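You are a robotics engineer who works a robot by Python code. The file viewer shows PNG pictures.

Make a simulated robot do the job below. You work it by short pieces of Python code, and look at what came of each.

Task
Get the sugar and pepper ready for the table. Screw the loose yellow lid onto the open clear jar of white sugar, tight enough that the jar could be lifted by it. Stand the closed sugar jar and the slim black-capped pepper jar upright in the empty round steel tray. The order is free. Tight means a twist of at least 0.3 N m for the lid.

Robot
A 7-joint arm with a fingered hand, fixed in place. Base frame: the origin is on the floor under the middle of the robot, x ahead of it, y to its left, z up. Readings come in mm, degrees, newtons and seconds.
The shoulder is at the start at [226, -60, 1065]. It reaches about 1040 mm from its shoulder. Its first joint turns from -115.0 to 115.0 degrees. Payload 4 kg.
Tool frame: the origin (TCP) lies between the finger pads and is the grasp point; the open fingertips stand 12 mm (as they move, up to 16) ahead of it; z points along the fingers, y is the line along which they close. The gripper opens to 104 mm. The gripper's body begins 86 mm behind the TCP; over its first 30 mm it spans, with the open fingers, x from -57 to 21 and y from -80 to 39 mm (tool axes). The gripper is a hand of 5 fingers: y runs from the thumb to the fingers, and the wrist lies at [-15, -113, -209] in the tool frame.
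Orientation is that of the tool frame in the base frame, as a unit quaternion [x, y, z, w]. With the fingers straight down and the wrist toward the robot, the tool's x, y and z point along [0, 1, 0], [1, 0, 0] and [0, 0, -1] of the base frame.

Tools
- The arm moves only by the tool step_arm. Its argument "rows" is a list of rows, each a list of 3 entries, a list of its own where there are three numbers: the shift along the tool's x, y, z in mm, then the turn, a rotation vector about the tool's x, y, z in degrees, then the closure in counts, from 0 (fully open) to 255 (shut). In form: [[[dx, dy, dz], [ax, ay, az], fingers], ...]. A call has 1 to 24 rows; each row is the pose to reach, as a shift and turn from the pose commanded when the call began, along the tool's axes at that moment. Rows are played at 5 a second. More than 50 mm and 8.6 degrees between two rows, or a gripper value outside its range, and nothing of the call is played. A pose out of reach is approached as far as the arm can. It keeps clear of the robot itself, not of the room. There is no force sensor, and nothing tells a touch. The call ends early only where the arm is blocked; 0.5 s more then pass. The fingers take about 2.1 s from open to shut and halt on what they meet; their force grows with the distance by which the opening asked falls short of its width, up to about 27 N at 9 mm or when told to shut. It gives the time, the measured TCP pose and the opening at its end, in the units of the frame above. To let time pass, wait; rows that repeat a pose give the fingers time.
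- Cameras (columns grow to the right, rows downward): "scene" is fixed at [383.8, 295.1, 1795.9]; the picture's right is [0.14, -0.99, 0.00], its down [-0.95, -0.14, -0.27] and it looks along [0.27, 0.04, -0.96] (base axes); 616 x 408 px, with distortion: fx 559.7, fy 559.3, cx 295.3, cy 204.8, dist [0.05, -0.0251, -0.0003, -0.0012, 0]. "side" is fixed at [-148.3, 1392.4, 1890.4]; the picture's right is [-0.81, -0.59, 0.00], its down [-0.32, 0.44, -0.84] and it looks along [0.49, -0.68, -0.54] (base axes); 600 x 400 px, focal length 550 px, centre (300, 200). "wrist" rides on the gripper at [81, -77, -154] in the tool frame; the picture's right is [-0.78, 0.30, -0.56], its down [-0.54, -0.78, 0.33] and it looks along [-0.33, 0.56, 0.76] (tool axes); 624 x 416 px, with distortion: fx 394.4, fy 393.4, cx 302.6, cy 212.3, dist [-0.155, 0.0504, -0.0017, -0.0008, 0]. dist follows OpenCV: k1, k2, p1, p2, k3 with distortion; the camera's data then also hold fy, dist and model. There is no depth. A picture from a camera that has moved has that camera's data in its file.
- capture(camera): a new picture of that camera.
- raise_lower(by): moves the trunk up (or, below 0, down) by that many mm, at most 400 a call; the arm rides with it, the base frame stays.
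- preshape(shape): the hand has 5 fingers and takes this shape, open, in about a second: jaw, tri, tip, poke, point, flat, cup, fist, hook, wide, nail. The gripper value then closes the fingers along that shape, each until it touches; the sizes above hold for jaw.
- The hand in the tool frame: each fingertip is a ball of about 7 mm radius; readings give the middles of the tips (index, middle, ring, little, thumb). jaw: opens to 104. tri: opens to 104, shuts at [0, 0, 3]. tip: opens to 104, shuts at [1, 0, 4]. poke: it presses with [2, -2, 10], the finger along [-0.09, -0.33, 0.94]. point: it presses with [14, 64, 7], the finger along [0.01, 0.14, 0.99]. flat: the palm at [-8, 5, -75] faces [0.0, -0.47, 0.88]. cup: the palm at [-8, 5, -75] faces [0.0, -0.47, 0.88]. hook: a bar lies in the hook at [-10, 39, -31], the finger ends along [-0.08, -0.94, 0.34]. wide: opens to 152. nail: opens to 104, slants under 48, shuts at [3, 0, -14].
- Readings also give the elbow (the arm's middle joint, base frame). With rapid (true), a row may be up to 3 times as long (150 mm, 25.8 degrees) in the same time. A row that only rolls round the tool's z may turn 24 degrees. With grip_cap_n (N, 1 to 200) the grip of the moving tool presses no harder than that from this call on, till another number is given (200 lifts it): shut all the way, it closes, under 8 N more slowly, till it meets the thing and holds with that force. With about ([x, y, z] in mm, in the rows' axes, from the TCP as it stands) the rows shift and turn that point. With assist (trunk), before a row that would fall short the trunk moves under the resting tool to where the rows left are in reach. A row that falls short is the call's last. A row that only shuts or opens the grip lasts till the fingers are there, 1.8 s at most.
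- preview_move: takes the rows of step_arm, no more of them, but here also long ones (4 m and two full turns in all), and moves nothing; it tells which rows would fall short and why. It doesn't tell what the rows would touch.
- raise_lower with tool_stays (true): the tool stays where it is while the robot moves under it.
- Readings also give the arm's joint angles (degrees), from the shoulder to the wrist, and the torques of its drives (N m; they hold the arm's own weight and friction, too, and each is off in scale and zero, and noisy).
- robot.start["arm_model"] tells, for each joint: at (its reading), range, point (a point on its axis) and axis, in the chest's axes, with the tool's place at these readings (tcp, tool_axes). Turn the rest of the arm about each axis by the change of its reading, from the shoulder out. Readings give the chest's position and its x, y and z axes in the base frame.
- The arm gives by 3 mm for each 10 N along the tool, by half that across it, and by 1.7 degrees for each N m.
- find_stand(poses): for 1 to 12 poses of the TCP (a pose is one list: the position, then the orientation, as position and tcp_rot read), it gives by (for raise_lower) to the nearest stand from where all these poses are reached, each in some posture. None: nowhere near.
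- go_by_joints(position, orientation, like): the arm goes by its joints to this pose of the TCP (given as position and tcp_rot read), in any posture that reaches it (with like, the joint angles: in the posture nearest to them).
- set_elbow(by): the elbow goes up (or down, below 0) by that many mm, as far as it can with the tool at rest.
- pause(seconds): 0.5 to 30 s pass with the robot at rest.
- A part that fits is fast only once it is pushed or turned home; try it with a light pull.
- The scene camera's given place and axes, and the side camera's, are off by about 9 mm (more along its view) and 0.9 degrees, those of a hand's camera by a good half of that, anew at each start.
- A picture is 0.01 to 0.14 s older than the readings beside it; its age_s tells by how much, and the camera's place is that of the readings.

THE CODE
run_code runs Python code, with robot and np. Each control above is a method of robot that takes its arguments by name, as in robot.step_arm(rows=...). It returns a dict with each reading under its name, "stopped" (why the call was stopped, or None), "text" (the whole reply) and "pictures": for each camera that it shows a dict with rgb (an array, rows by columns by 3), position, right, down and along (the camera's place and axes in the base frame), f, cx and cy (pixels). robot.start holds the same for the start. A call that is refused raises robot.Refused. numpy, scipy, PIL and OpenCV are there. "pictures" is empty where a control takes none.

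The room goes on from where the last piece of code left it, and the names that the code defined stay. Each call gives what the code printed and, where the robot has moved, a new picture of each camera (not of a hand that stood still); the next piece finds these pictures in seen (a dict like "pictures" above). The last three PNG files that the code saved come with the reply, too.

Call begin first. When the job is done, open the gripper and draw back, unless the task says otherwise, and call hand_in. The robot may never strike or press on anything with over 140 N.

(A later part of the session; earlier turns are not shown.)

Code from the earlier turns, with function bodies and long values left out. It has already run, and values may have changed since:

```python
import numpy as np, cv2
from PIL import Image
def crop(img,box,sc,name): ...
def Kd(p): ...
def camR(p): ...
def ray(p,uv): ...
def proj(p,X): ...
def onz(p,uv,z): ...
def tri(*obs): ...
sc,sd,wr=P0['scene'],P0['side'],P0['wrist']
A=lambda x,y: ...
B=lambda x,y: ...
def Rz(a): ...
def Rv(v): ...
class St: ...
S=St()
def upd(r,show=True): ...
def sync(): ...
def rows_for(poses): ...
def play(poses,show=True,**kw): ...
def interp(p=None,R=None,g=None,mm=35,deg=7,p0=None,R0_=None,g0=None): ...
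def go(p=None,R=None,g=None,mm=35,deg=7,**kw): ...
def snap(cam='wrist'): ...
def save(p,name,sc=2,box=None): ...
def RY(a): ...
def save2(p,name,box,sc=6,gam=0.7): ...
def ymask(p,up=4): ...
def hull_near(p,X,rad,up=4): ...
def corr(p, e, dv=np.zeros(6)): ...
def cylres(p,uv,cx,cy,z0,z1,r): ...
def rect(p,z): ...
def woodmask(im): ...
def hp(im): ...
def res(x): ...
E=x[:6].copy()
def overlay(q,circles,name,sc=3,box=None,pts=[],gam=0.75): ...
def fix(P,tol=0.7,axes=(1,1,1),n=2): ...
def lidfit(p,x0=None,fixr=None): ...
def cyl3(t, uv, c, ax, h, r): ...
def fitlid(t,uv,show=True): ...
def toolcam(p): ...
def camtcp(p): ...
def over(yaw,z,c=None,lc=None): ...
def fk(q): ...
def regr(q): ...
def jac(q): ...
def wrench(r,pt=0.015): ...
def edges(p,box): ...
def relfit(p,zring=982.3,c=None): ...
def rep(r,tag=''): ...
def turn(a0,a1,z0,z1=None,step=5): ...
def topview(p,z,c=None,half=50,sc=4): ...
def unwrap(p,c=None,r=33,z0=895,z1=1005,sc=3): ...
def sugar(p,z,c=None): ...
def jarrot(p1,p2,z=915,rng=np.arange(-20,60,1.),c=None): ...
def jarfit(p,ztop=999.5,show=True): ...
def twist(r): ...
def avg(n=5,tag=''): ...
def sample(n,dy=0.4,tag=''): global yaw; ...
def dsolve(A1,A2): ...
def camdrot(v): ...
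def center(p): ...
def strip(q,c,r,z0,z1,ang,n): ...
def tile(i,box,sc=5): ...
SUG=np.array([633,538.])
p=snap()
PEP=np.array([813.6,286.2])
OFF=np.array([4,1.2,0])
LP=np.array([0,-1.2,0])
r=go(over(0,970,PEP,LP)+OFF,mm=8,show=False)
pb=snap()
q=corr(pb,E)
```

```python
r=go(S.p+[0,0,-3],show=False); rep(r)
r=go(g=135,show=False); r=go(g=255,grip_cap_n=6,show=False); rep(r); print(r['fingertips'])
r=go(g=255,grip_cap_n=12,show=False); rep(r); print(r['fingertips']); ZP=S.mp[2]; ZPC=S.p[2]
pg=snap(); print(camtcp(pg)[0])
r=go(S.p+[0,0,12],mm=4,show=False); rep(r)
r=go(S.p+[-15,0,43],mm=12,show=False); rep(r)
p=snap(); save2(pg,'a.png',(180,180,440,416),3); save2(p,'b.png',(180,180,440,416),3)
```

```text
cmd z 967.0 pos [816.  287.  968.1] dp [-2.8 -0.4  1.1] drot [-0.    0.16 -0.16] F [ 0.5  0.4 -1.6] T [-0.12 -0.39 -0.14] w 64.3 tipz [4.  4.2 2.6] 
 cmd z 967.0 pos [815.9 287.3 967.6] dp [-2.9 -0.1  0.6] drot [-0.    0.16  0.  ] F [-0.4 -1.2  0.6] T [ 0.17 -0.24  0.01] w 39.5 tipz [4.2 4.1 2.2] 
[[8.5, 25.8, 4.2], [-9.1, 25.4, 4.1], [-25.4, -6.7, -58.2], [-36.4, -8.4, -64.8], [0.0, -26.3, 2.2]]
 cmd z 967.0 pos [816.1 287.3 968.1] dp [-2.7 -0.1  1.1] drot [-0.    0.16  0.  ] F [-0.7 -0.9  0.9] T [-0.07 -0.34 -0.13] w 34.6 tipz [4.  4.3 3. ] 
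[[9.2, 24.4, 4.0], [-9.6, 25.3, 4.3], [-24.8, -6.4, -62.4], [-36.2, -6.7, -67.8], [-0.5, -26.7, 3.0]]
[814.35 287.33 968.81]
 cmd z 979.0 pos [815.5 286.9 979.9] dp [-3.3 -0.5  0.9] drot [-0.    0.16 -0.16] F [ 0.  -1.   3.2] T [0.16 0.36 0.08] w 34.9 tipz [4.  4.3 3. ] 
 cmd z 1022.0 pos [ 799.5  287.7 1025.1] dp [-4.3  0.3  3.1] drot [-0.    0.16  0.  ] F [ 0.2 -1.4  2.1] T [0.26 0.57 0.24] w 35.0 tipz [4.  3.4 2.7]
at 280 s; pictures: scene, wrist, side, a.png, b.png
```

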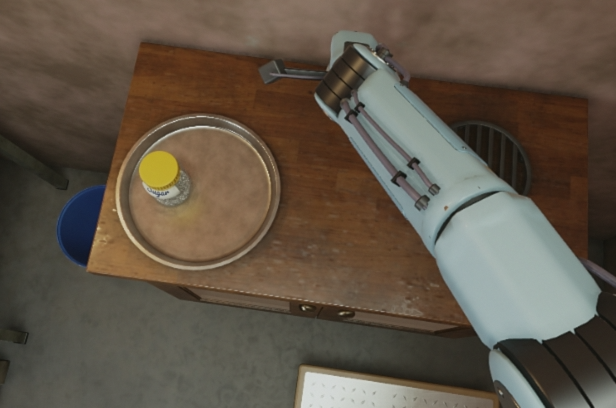

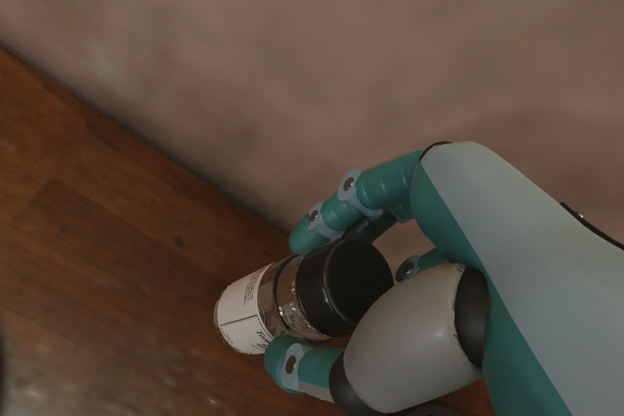

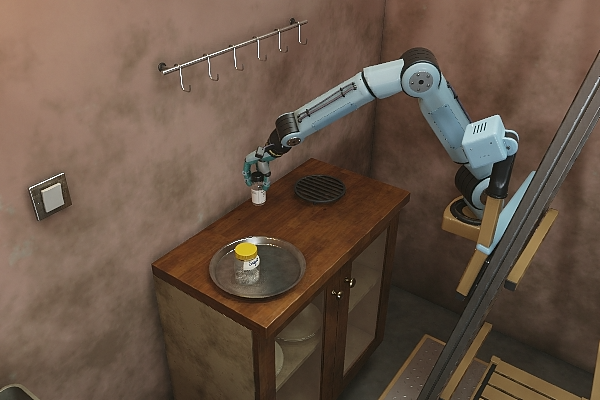

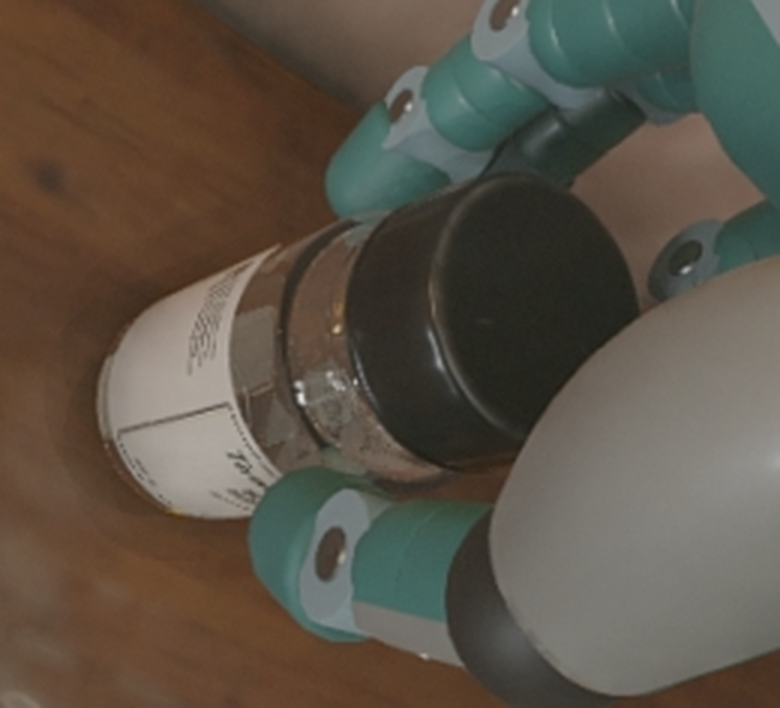

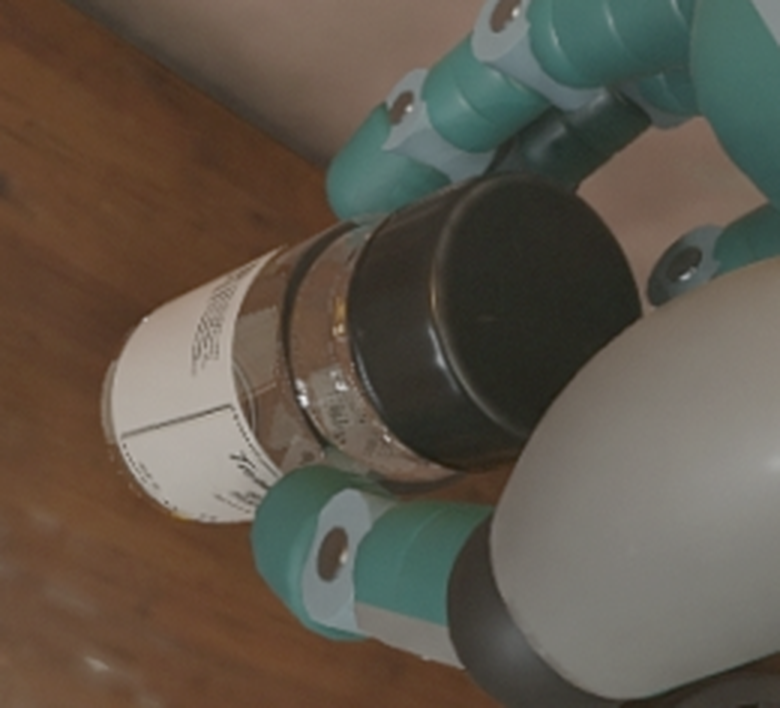

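```python
PT=np.array([638,442.]); OFF=np.array([3,0.5,0])
r=go(over(0,1022,PT,LP)+OFF,mm=20,show=False); rep(r)
r=go(np.r_[S.p[:2],979],mm=10,show=False); w=rep(r); print(wrench(r)[2])
for k in range(8):
    r=go(S.p+[0,0,-1.5],show=False); w=rep(r); print('    ',wrench(r)[2])
    if w[2]<-3.5 or (S.mp[2]-S.p[2])>4.5: break
p=snap(); save2(p,'b.png',(180,180,440,416),3)
```

```text
cmd z 1022.0 pos [ 638.3  442.  1022.7] dp [-3.9 -0.5  0.7] drot [ 0.08  0.08 -0.16] F [-2.2 -2.8  1. ] T [ 0.54 -0.43  0.21] w 35.0 tipz [4.  3.4 2.7] 
 cmd z 979.0 pos [639.3 441.3 981.4] dp [-2.9 -1.2  2.4] drot [-0.    0.16 -0.16] F [1.7 0.3 1.4] T [-0.05  0.08 -0.05] w 34.6 tipz [4.  4.6 3.4] 
[-0.12 -0.59 -1.45 -0.88 -0.16 -0.06  0.04]
 cmd z 977.5 pos [638.9 441.2 980.5] dp [-3.3 -1.3  3. ] drot [-0.    0.16  0.  ] F [-0.6 -2.3  0.8] T [ 0.48 -0.41  0.25] w 34.9 tipz [4.  4.6 3.4] 
     [-0.42 -0.75 -1.12  0.07 -0.18 -0.06  0.  ]
 cmd z 976.0 pos [639.5 442.2 979.6] dp [-2.7 -0.3  3.6] drot [-0.    0.16  0.  ] F [ 0.5 -1.   1.2] T [ 0.3  -0.18  0.1 ] w 34.9 tipz [4.  4.6 3. ] 
     [-0.46 -0.77 -1.34 -0.48 -0.11 -0.12  0.07]
 cmd z 974.5 pos [638.4 443.  975.6] dp [-3.8  0.5  1.1] drot [-0.    0.32  0.  ] F [-0.5 -2.5  1.7] T [ 0.51 -0.37  0.3 ] w 34.9 tipz [4.  4.6 3. ] 
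     [-0.58 -1.17 -1.43 -0.17 -0.22 -0.08 -0.02]
 cmd z 973.0 pos [638.6 440.8 974.5] dp [-3.6 -1.7  1.5] drot [-0.    0.32  0.  ] F [ 0.8 -3.1  0.4] T [ 0.74 -0.39  0.32] w 34.9 tipz [4.  4.6 3. ] 
     [ 0.33 -0.62 -2.03  0.18 -0.21 -0.1   0.08]
 cmd z 971.5 pos [637.6 442.9 972.6] dp [-4.6  0.4  1.1] drot [-0.    0.32  0.  ] F [-0.4 -2.   0.8] T [ 0.51 -0.49  0.2 ] w 34.9 tipz [4.  4.6 3. ] 
     [-0.66 -0.71 -1.32 -0.08 -0.16 -0.12  0.07]
 cmd z 970.0 pos [638.2 442.  971.5] dp [-4.  -0.5  1.5] drot [0.08 0.24 0.  ] F [ 2.6  0.7 -1.2] T [-0.06  0.22 -0.04] w 34.9 tipz [4.  4.6 3. ] 
     [ 0.53  0.85 -1.04 -0.13 -0.03 -0.07  0.03]
 cmd z 968.5 pos [638.3 441.8 971.2] dp [-3.9 -0.7  2.7] drot [0.16 0.16 0.  ] F [ 1.7 -0.1 -3.7] T [0.06 0.   0.04] w 34.9 tipz [4.  4.6 2.3] 
     [-0.45  2.41 -1.15  1.08  0.08  0.02 -0.03]
at 288 s; pictures: scene, wrist, side, b.png
```

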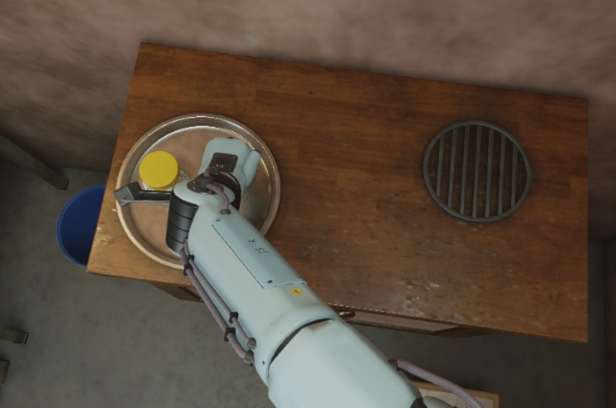

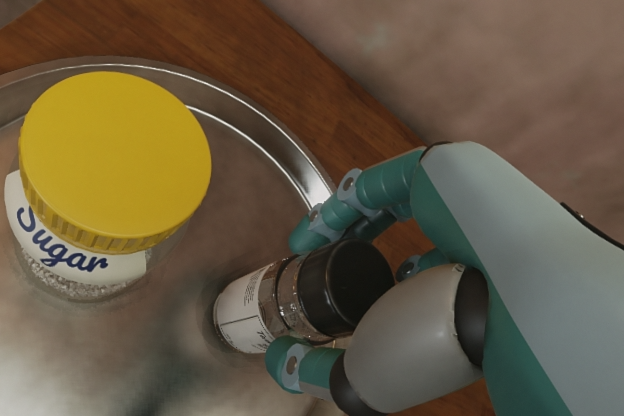

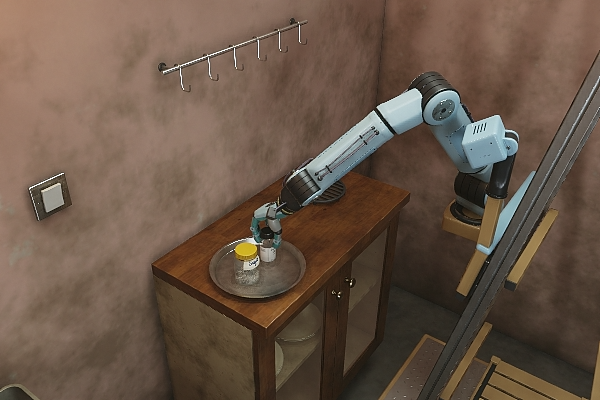

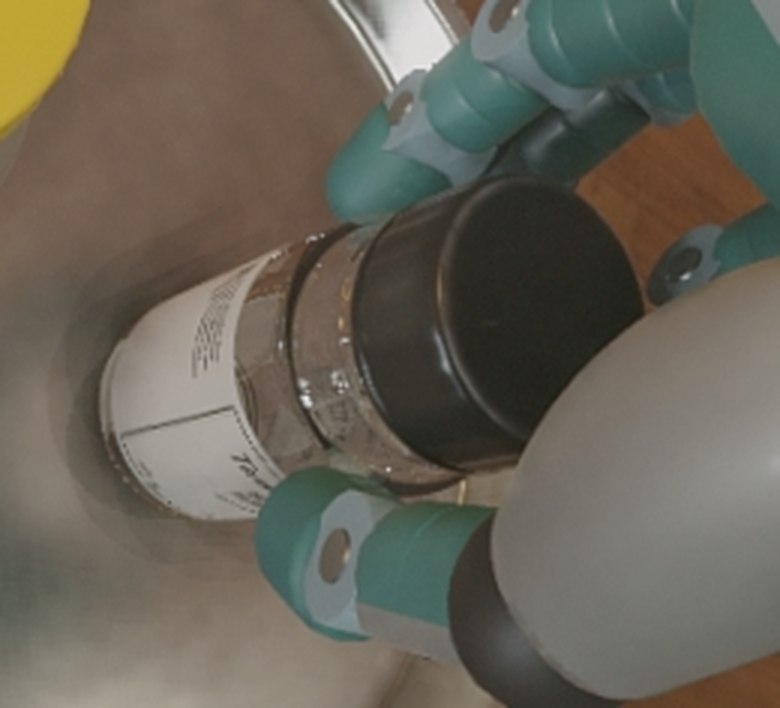

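```python
r=go(g=90,show=False); rep(r)
r=go(S.p+[0,0,55],mm=9,show=False); r=go(np.r_[S.p[:2],1085],mm=20,show=False)
r=go([560,400,1100],g=0,mm=25,show=False,grip_cap_n=200); p=snap(); save2(p,'a.png',(0,0,400,330),3)
r=go([560,170,1130],mm=30,show=False); r=upd(robot.pause(seconds=3))
p=snap('side'); save2(p,'b.png',(195,160,365,310),6)
p=snap('scene'); 
Image.fromarray(np.vstack([sc['rgb'][30:350],p['rgb'][30:350]])).resize((1232,1280),Image.BICUBIC).save('c.png')
```

```text
cmd z 968.5 pos [638.  441.8 969.5] dp [-4.2 -0.7  1. ] drot [0.08 0.24 0.  ] F [ 0.1 -1.1  0.5] T [ 0.3  -0.23  0.09] w 66.7 tipz [4.  4.  3.6] 
t 300.8 pos [555.3, 169.4, 1131.4] dp [-4.7 -0.6  1.4] drot [-0.08  0.24  0.  ] w 102.1 stop None
   q [-72.1, -12.5, -23.0, 130.3, -47.7, 45.2, 78.4] tau [-1.0, -4.18, 0.74, -9.2, -0.8, -0.07, -0.19]
at 301 s; pictures: scene, wrist, side, a.png, b.png, c.png
```

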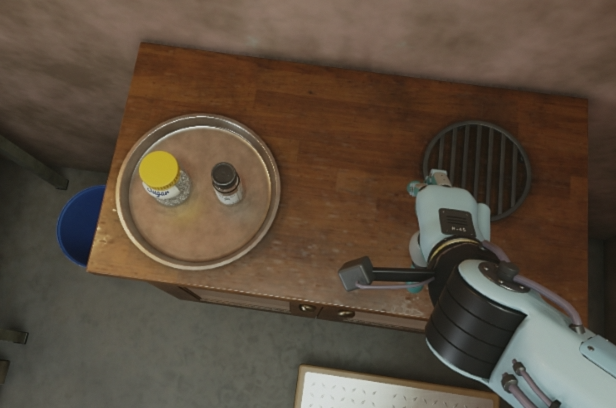

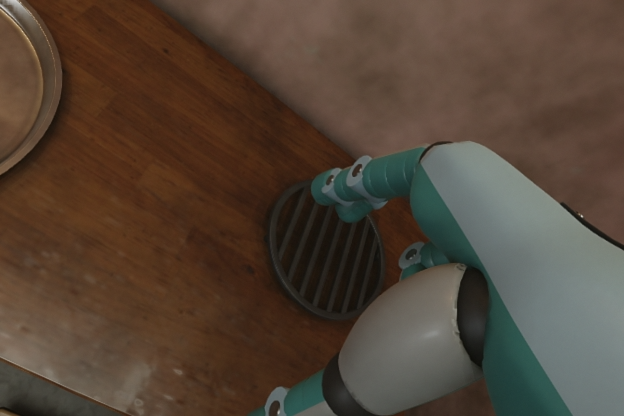

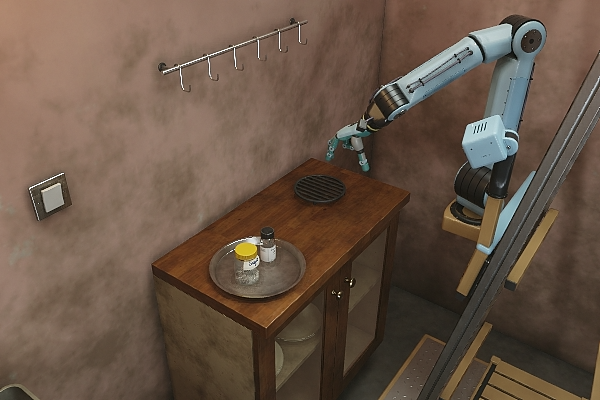

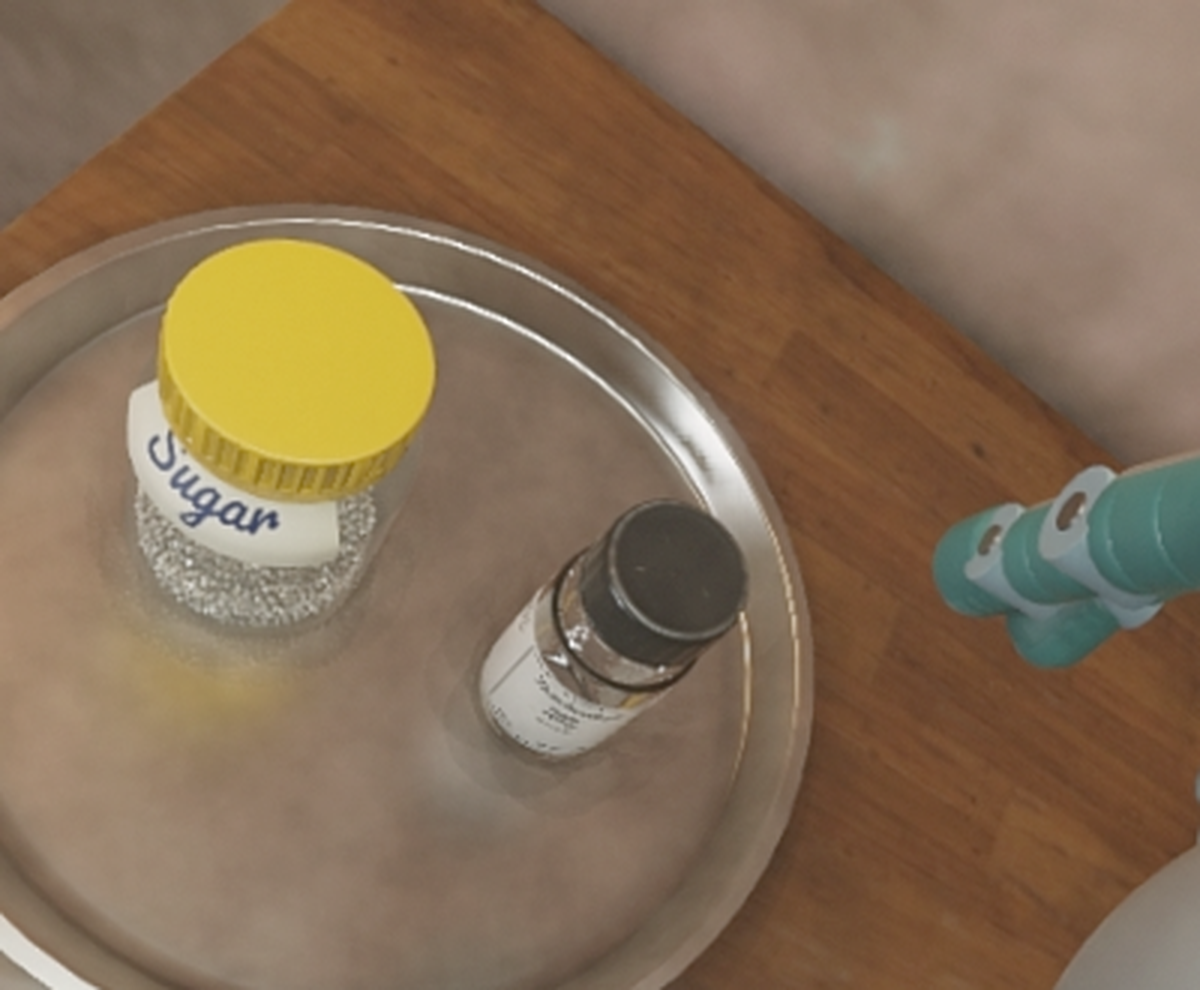

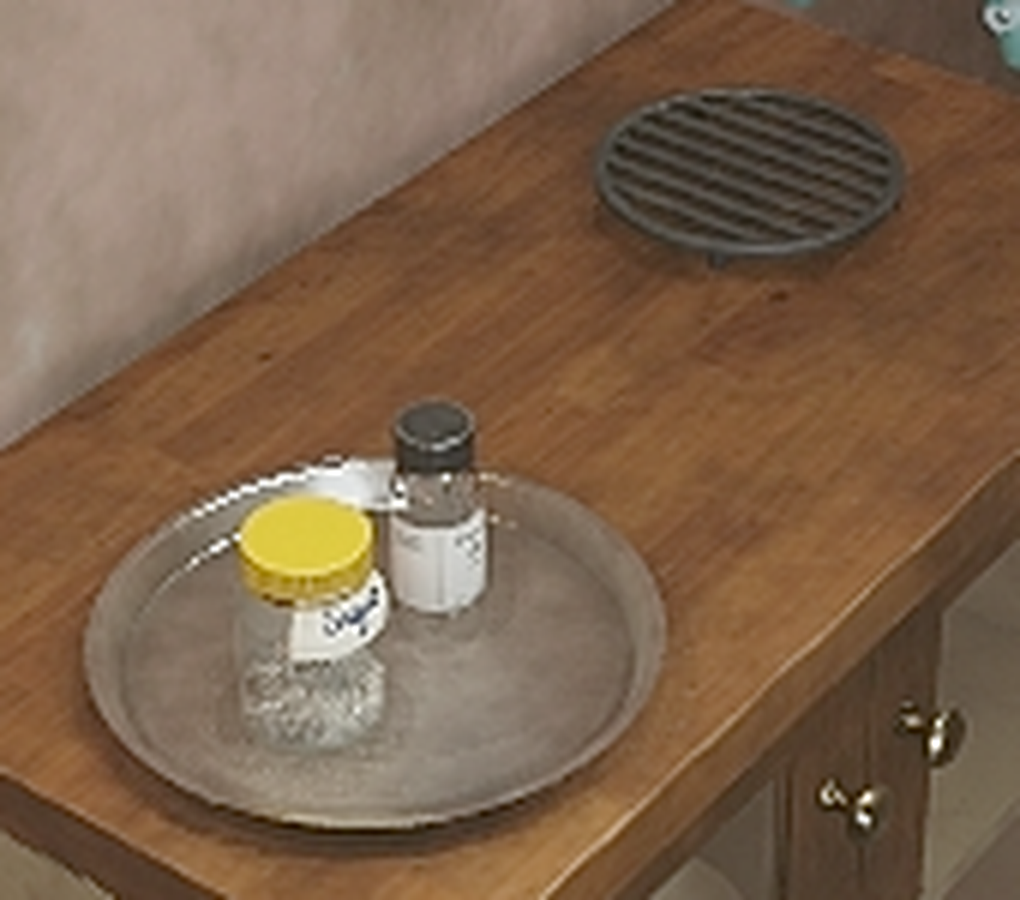

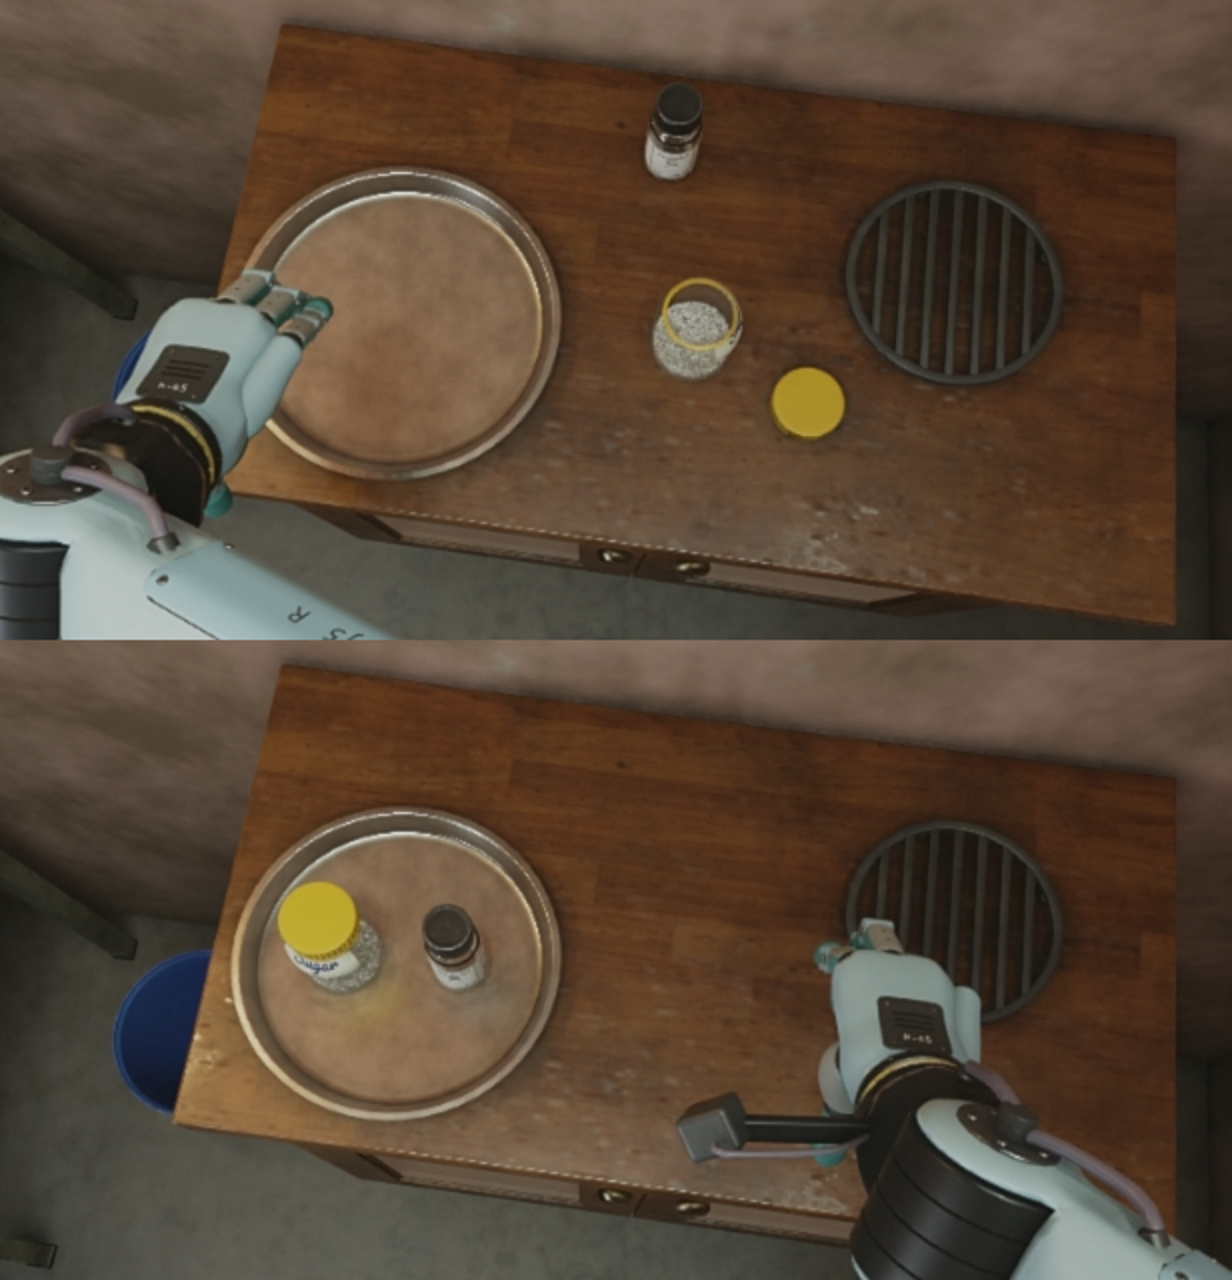

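Request:
hand_in()

```text
Handed in.
```

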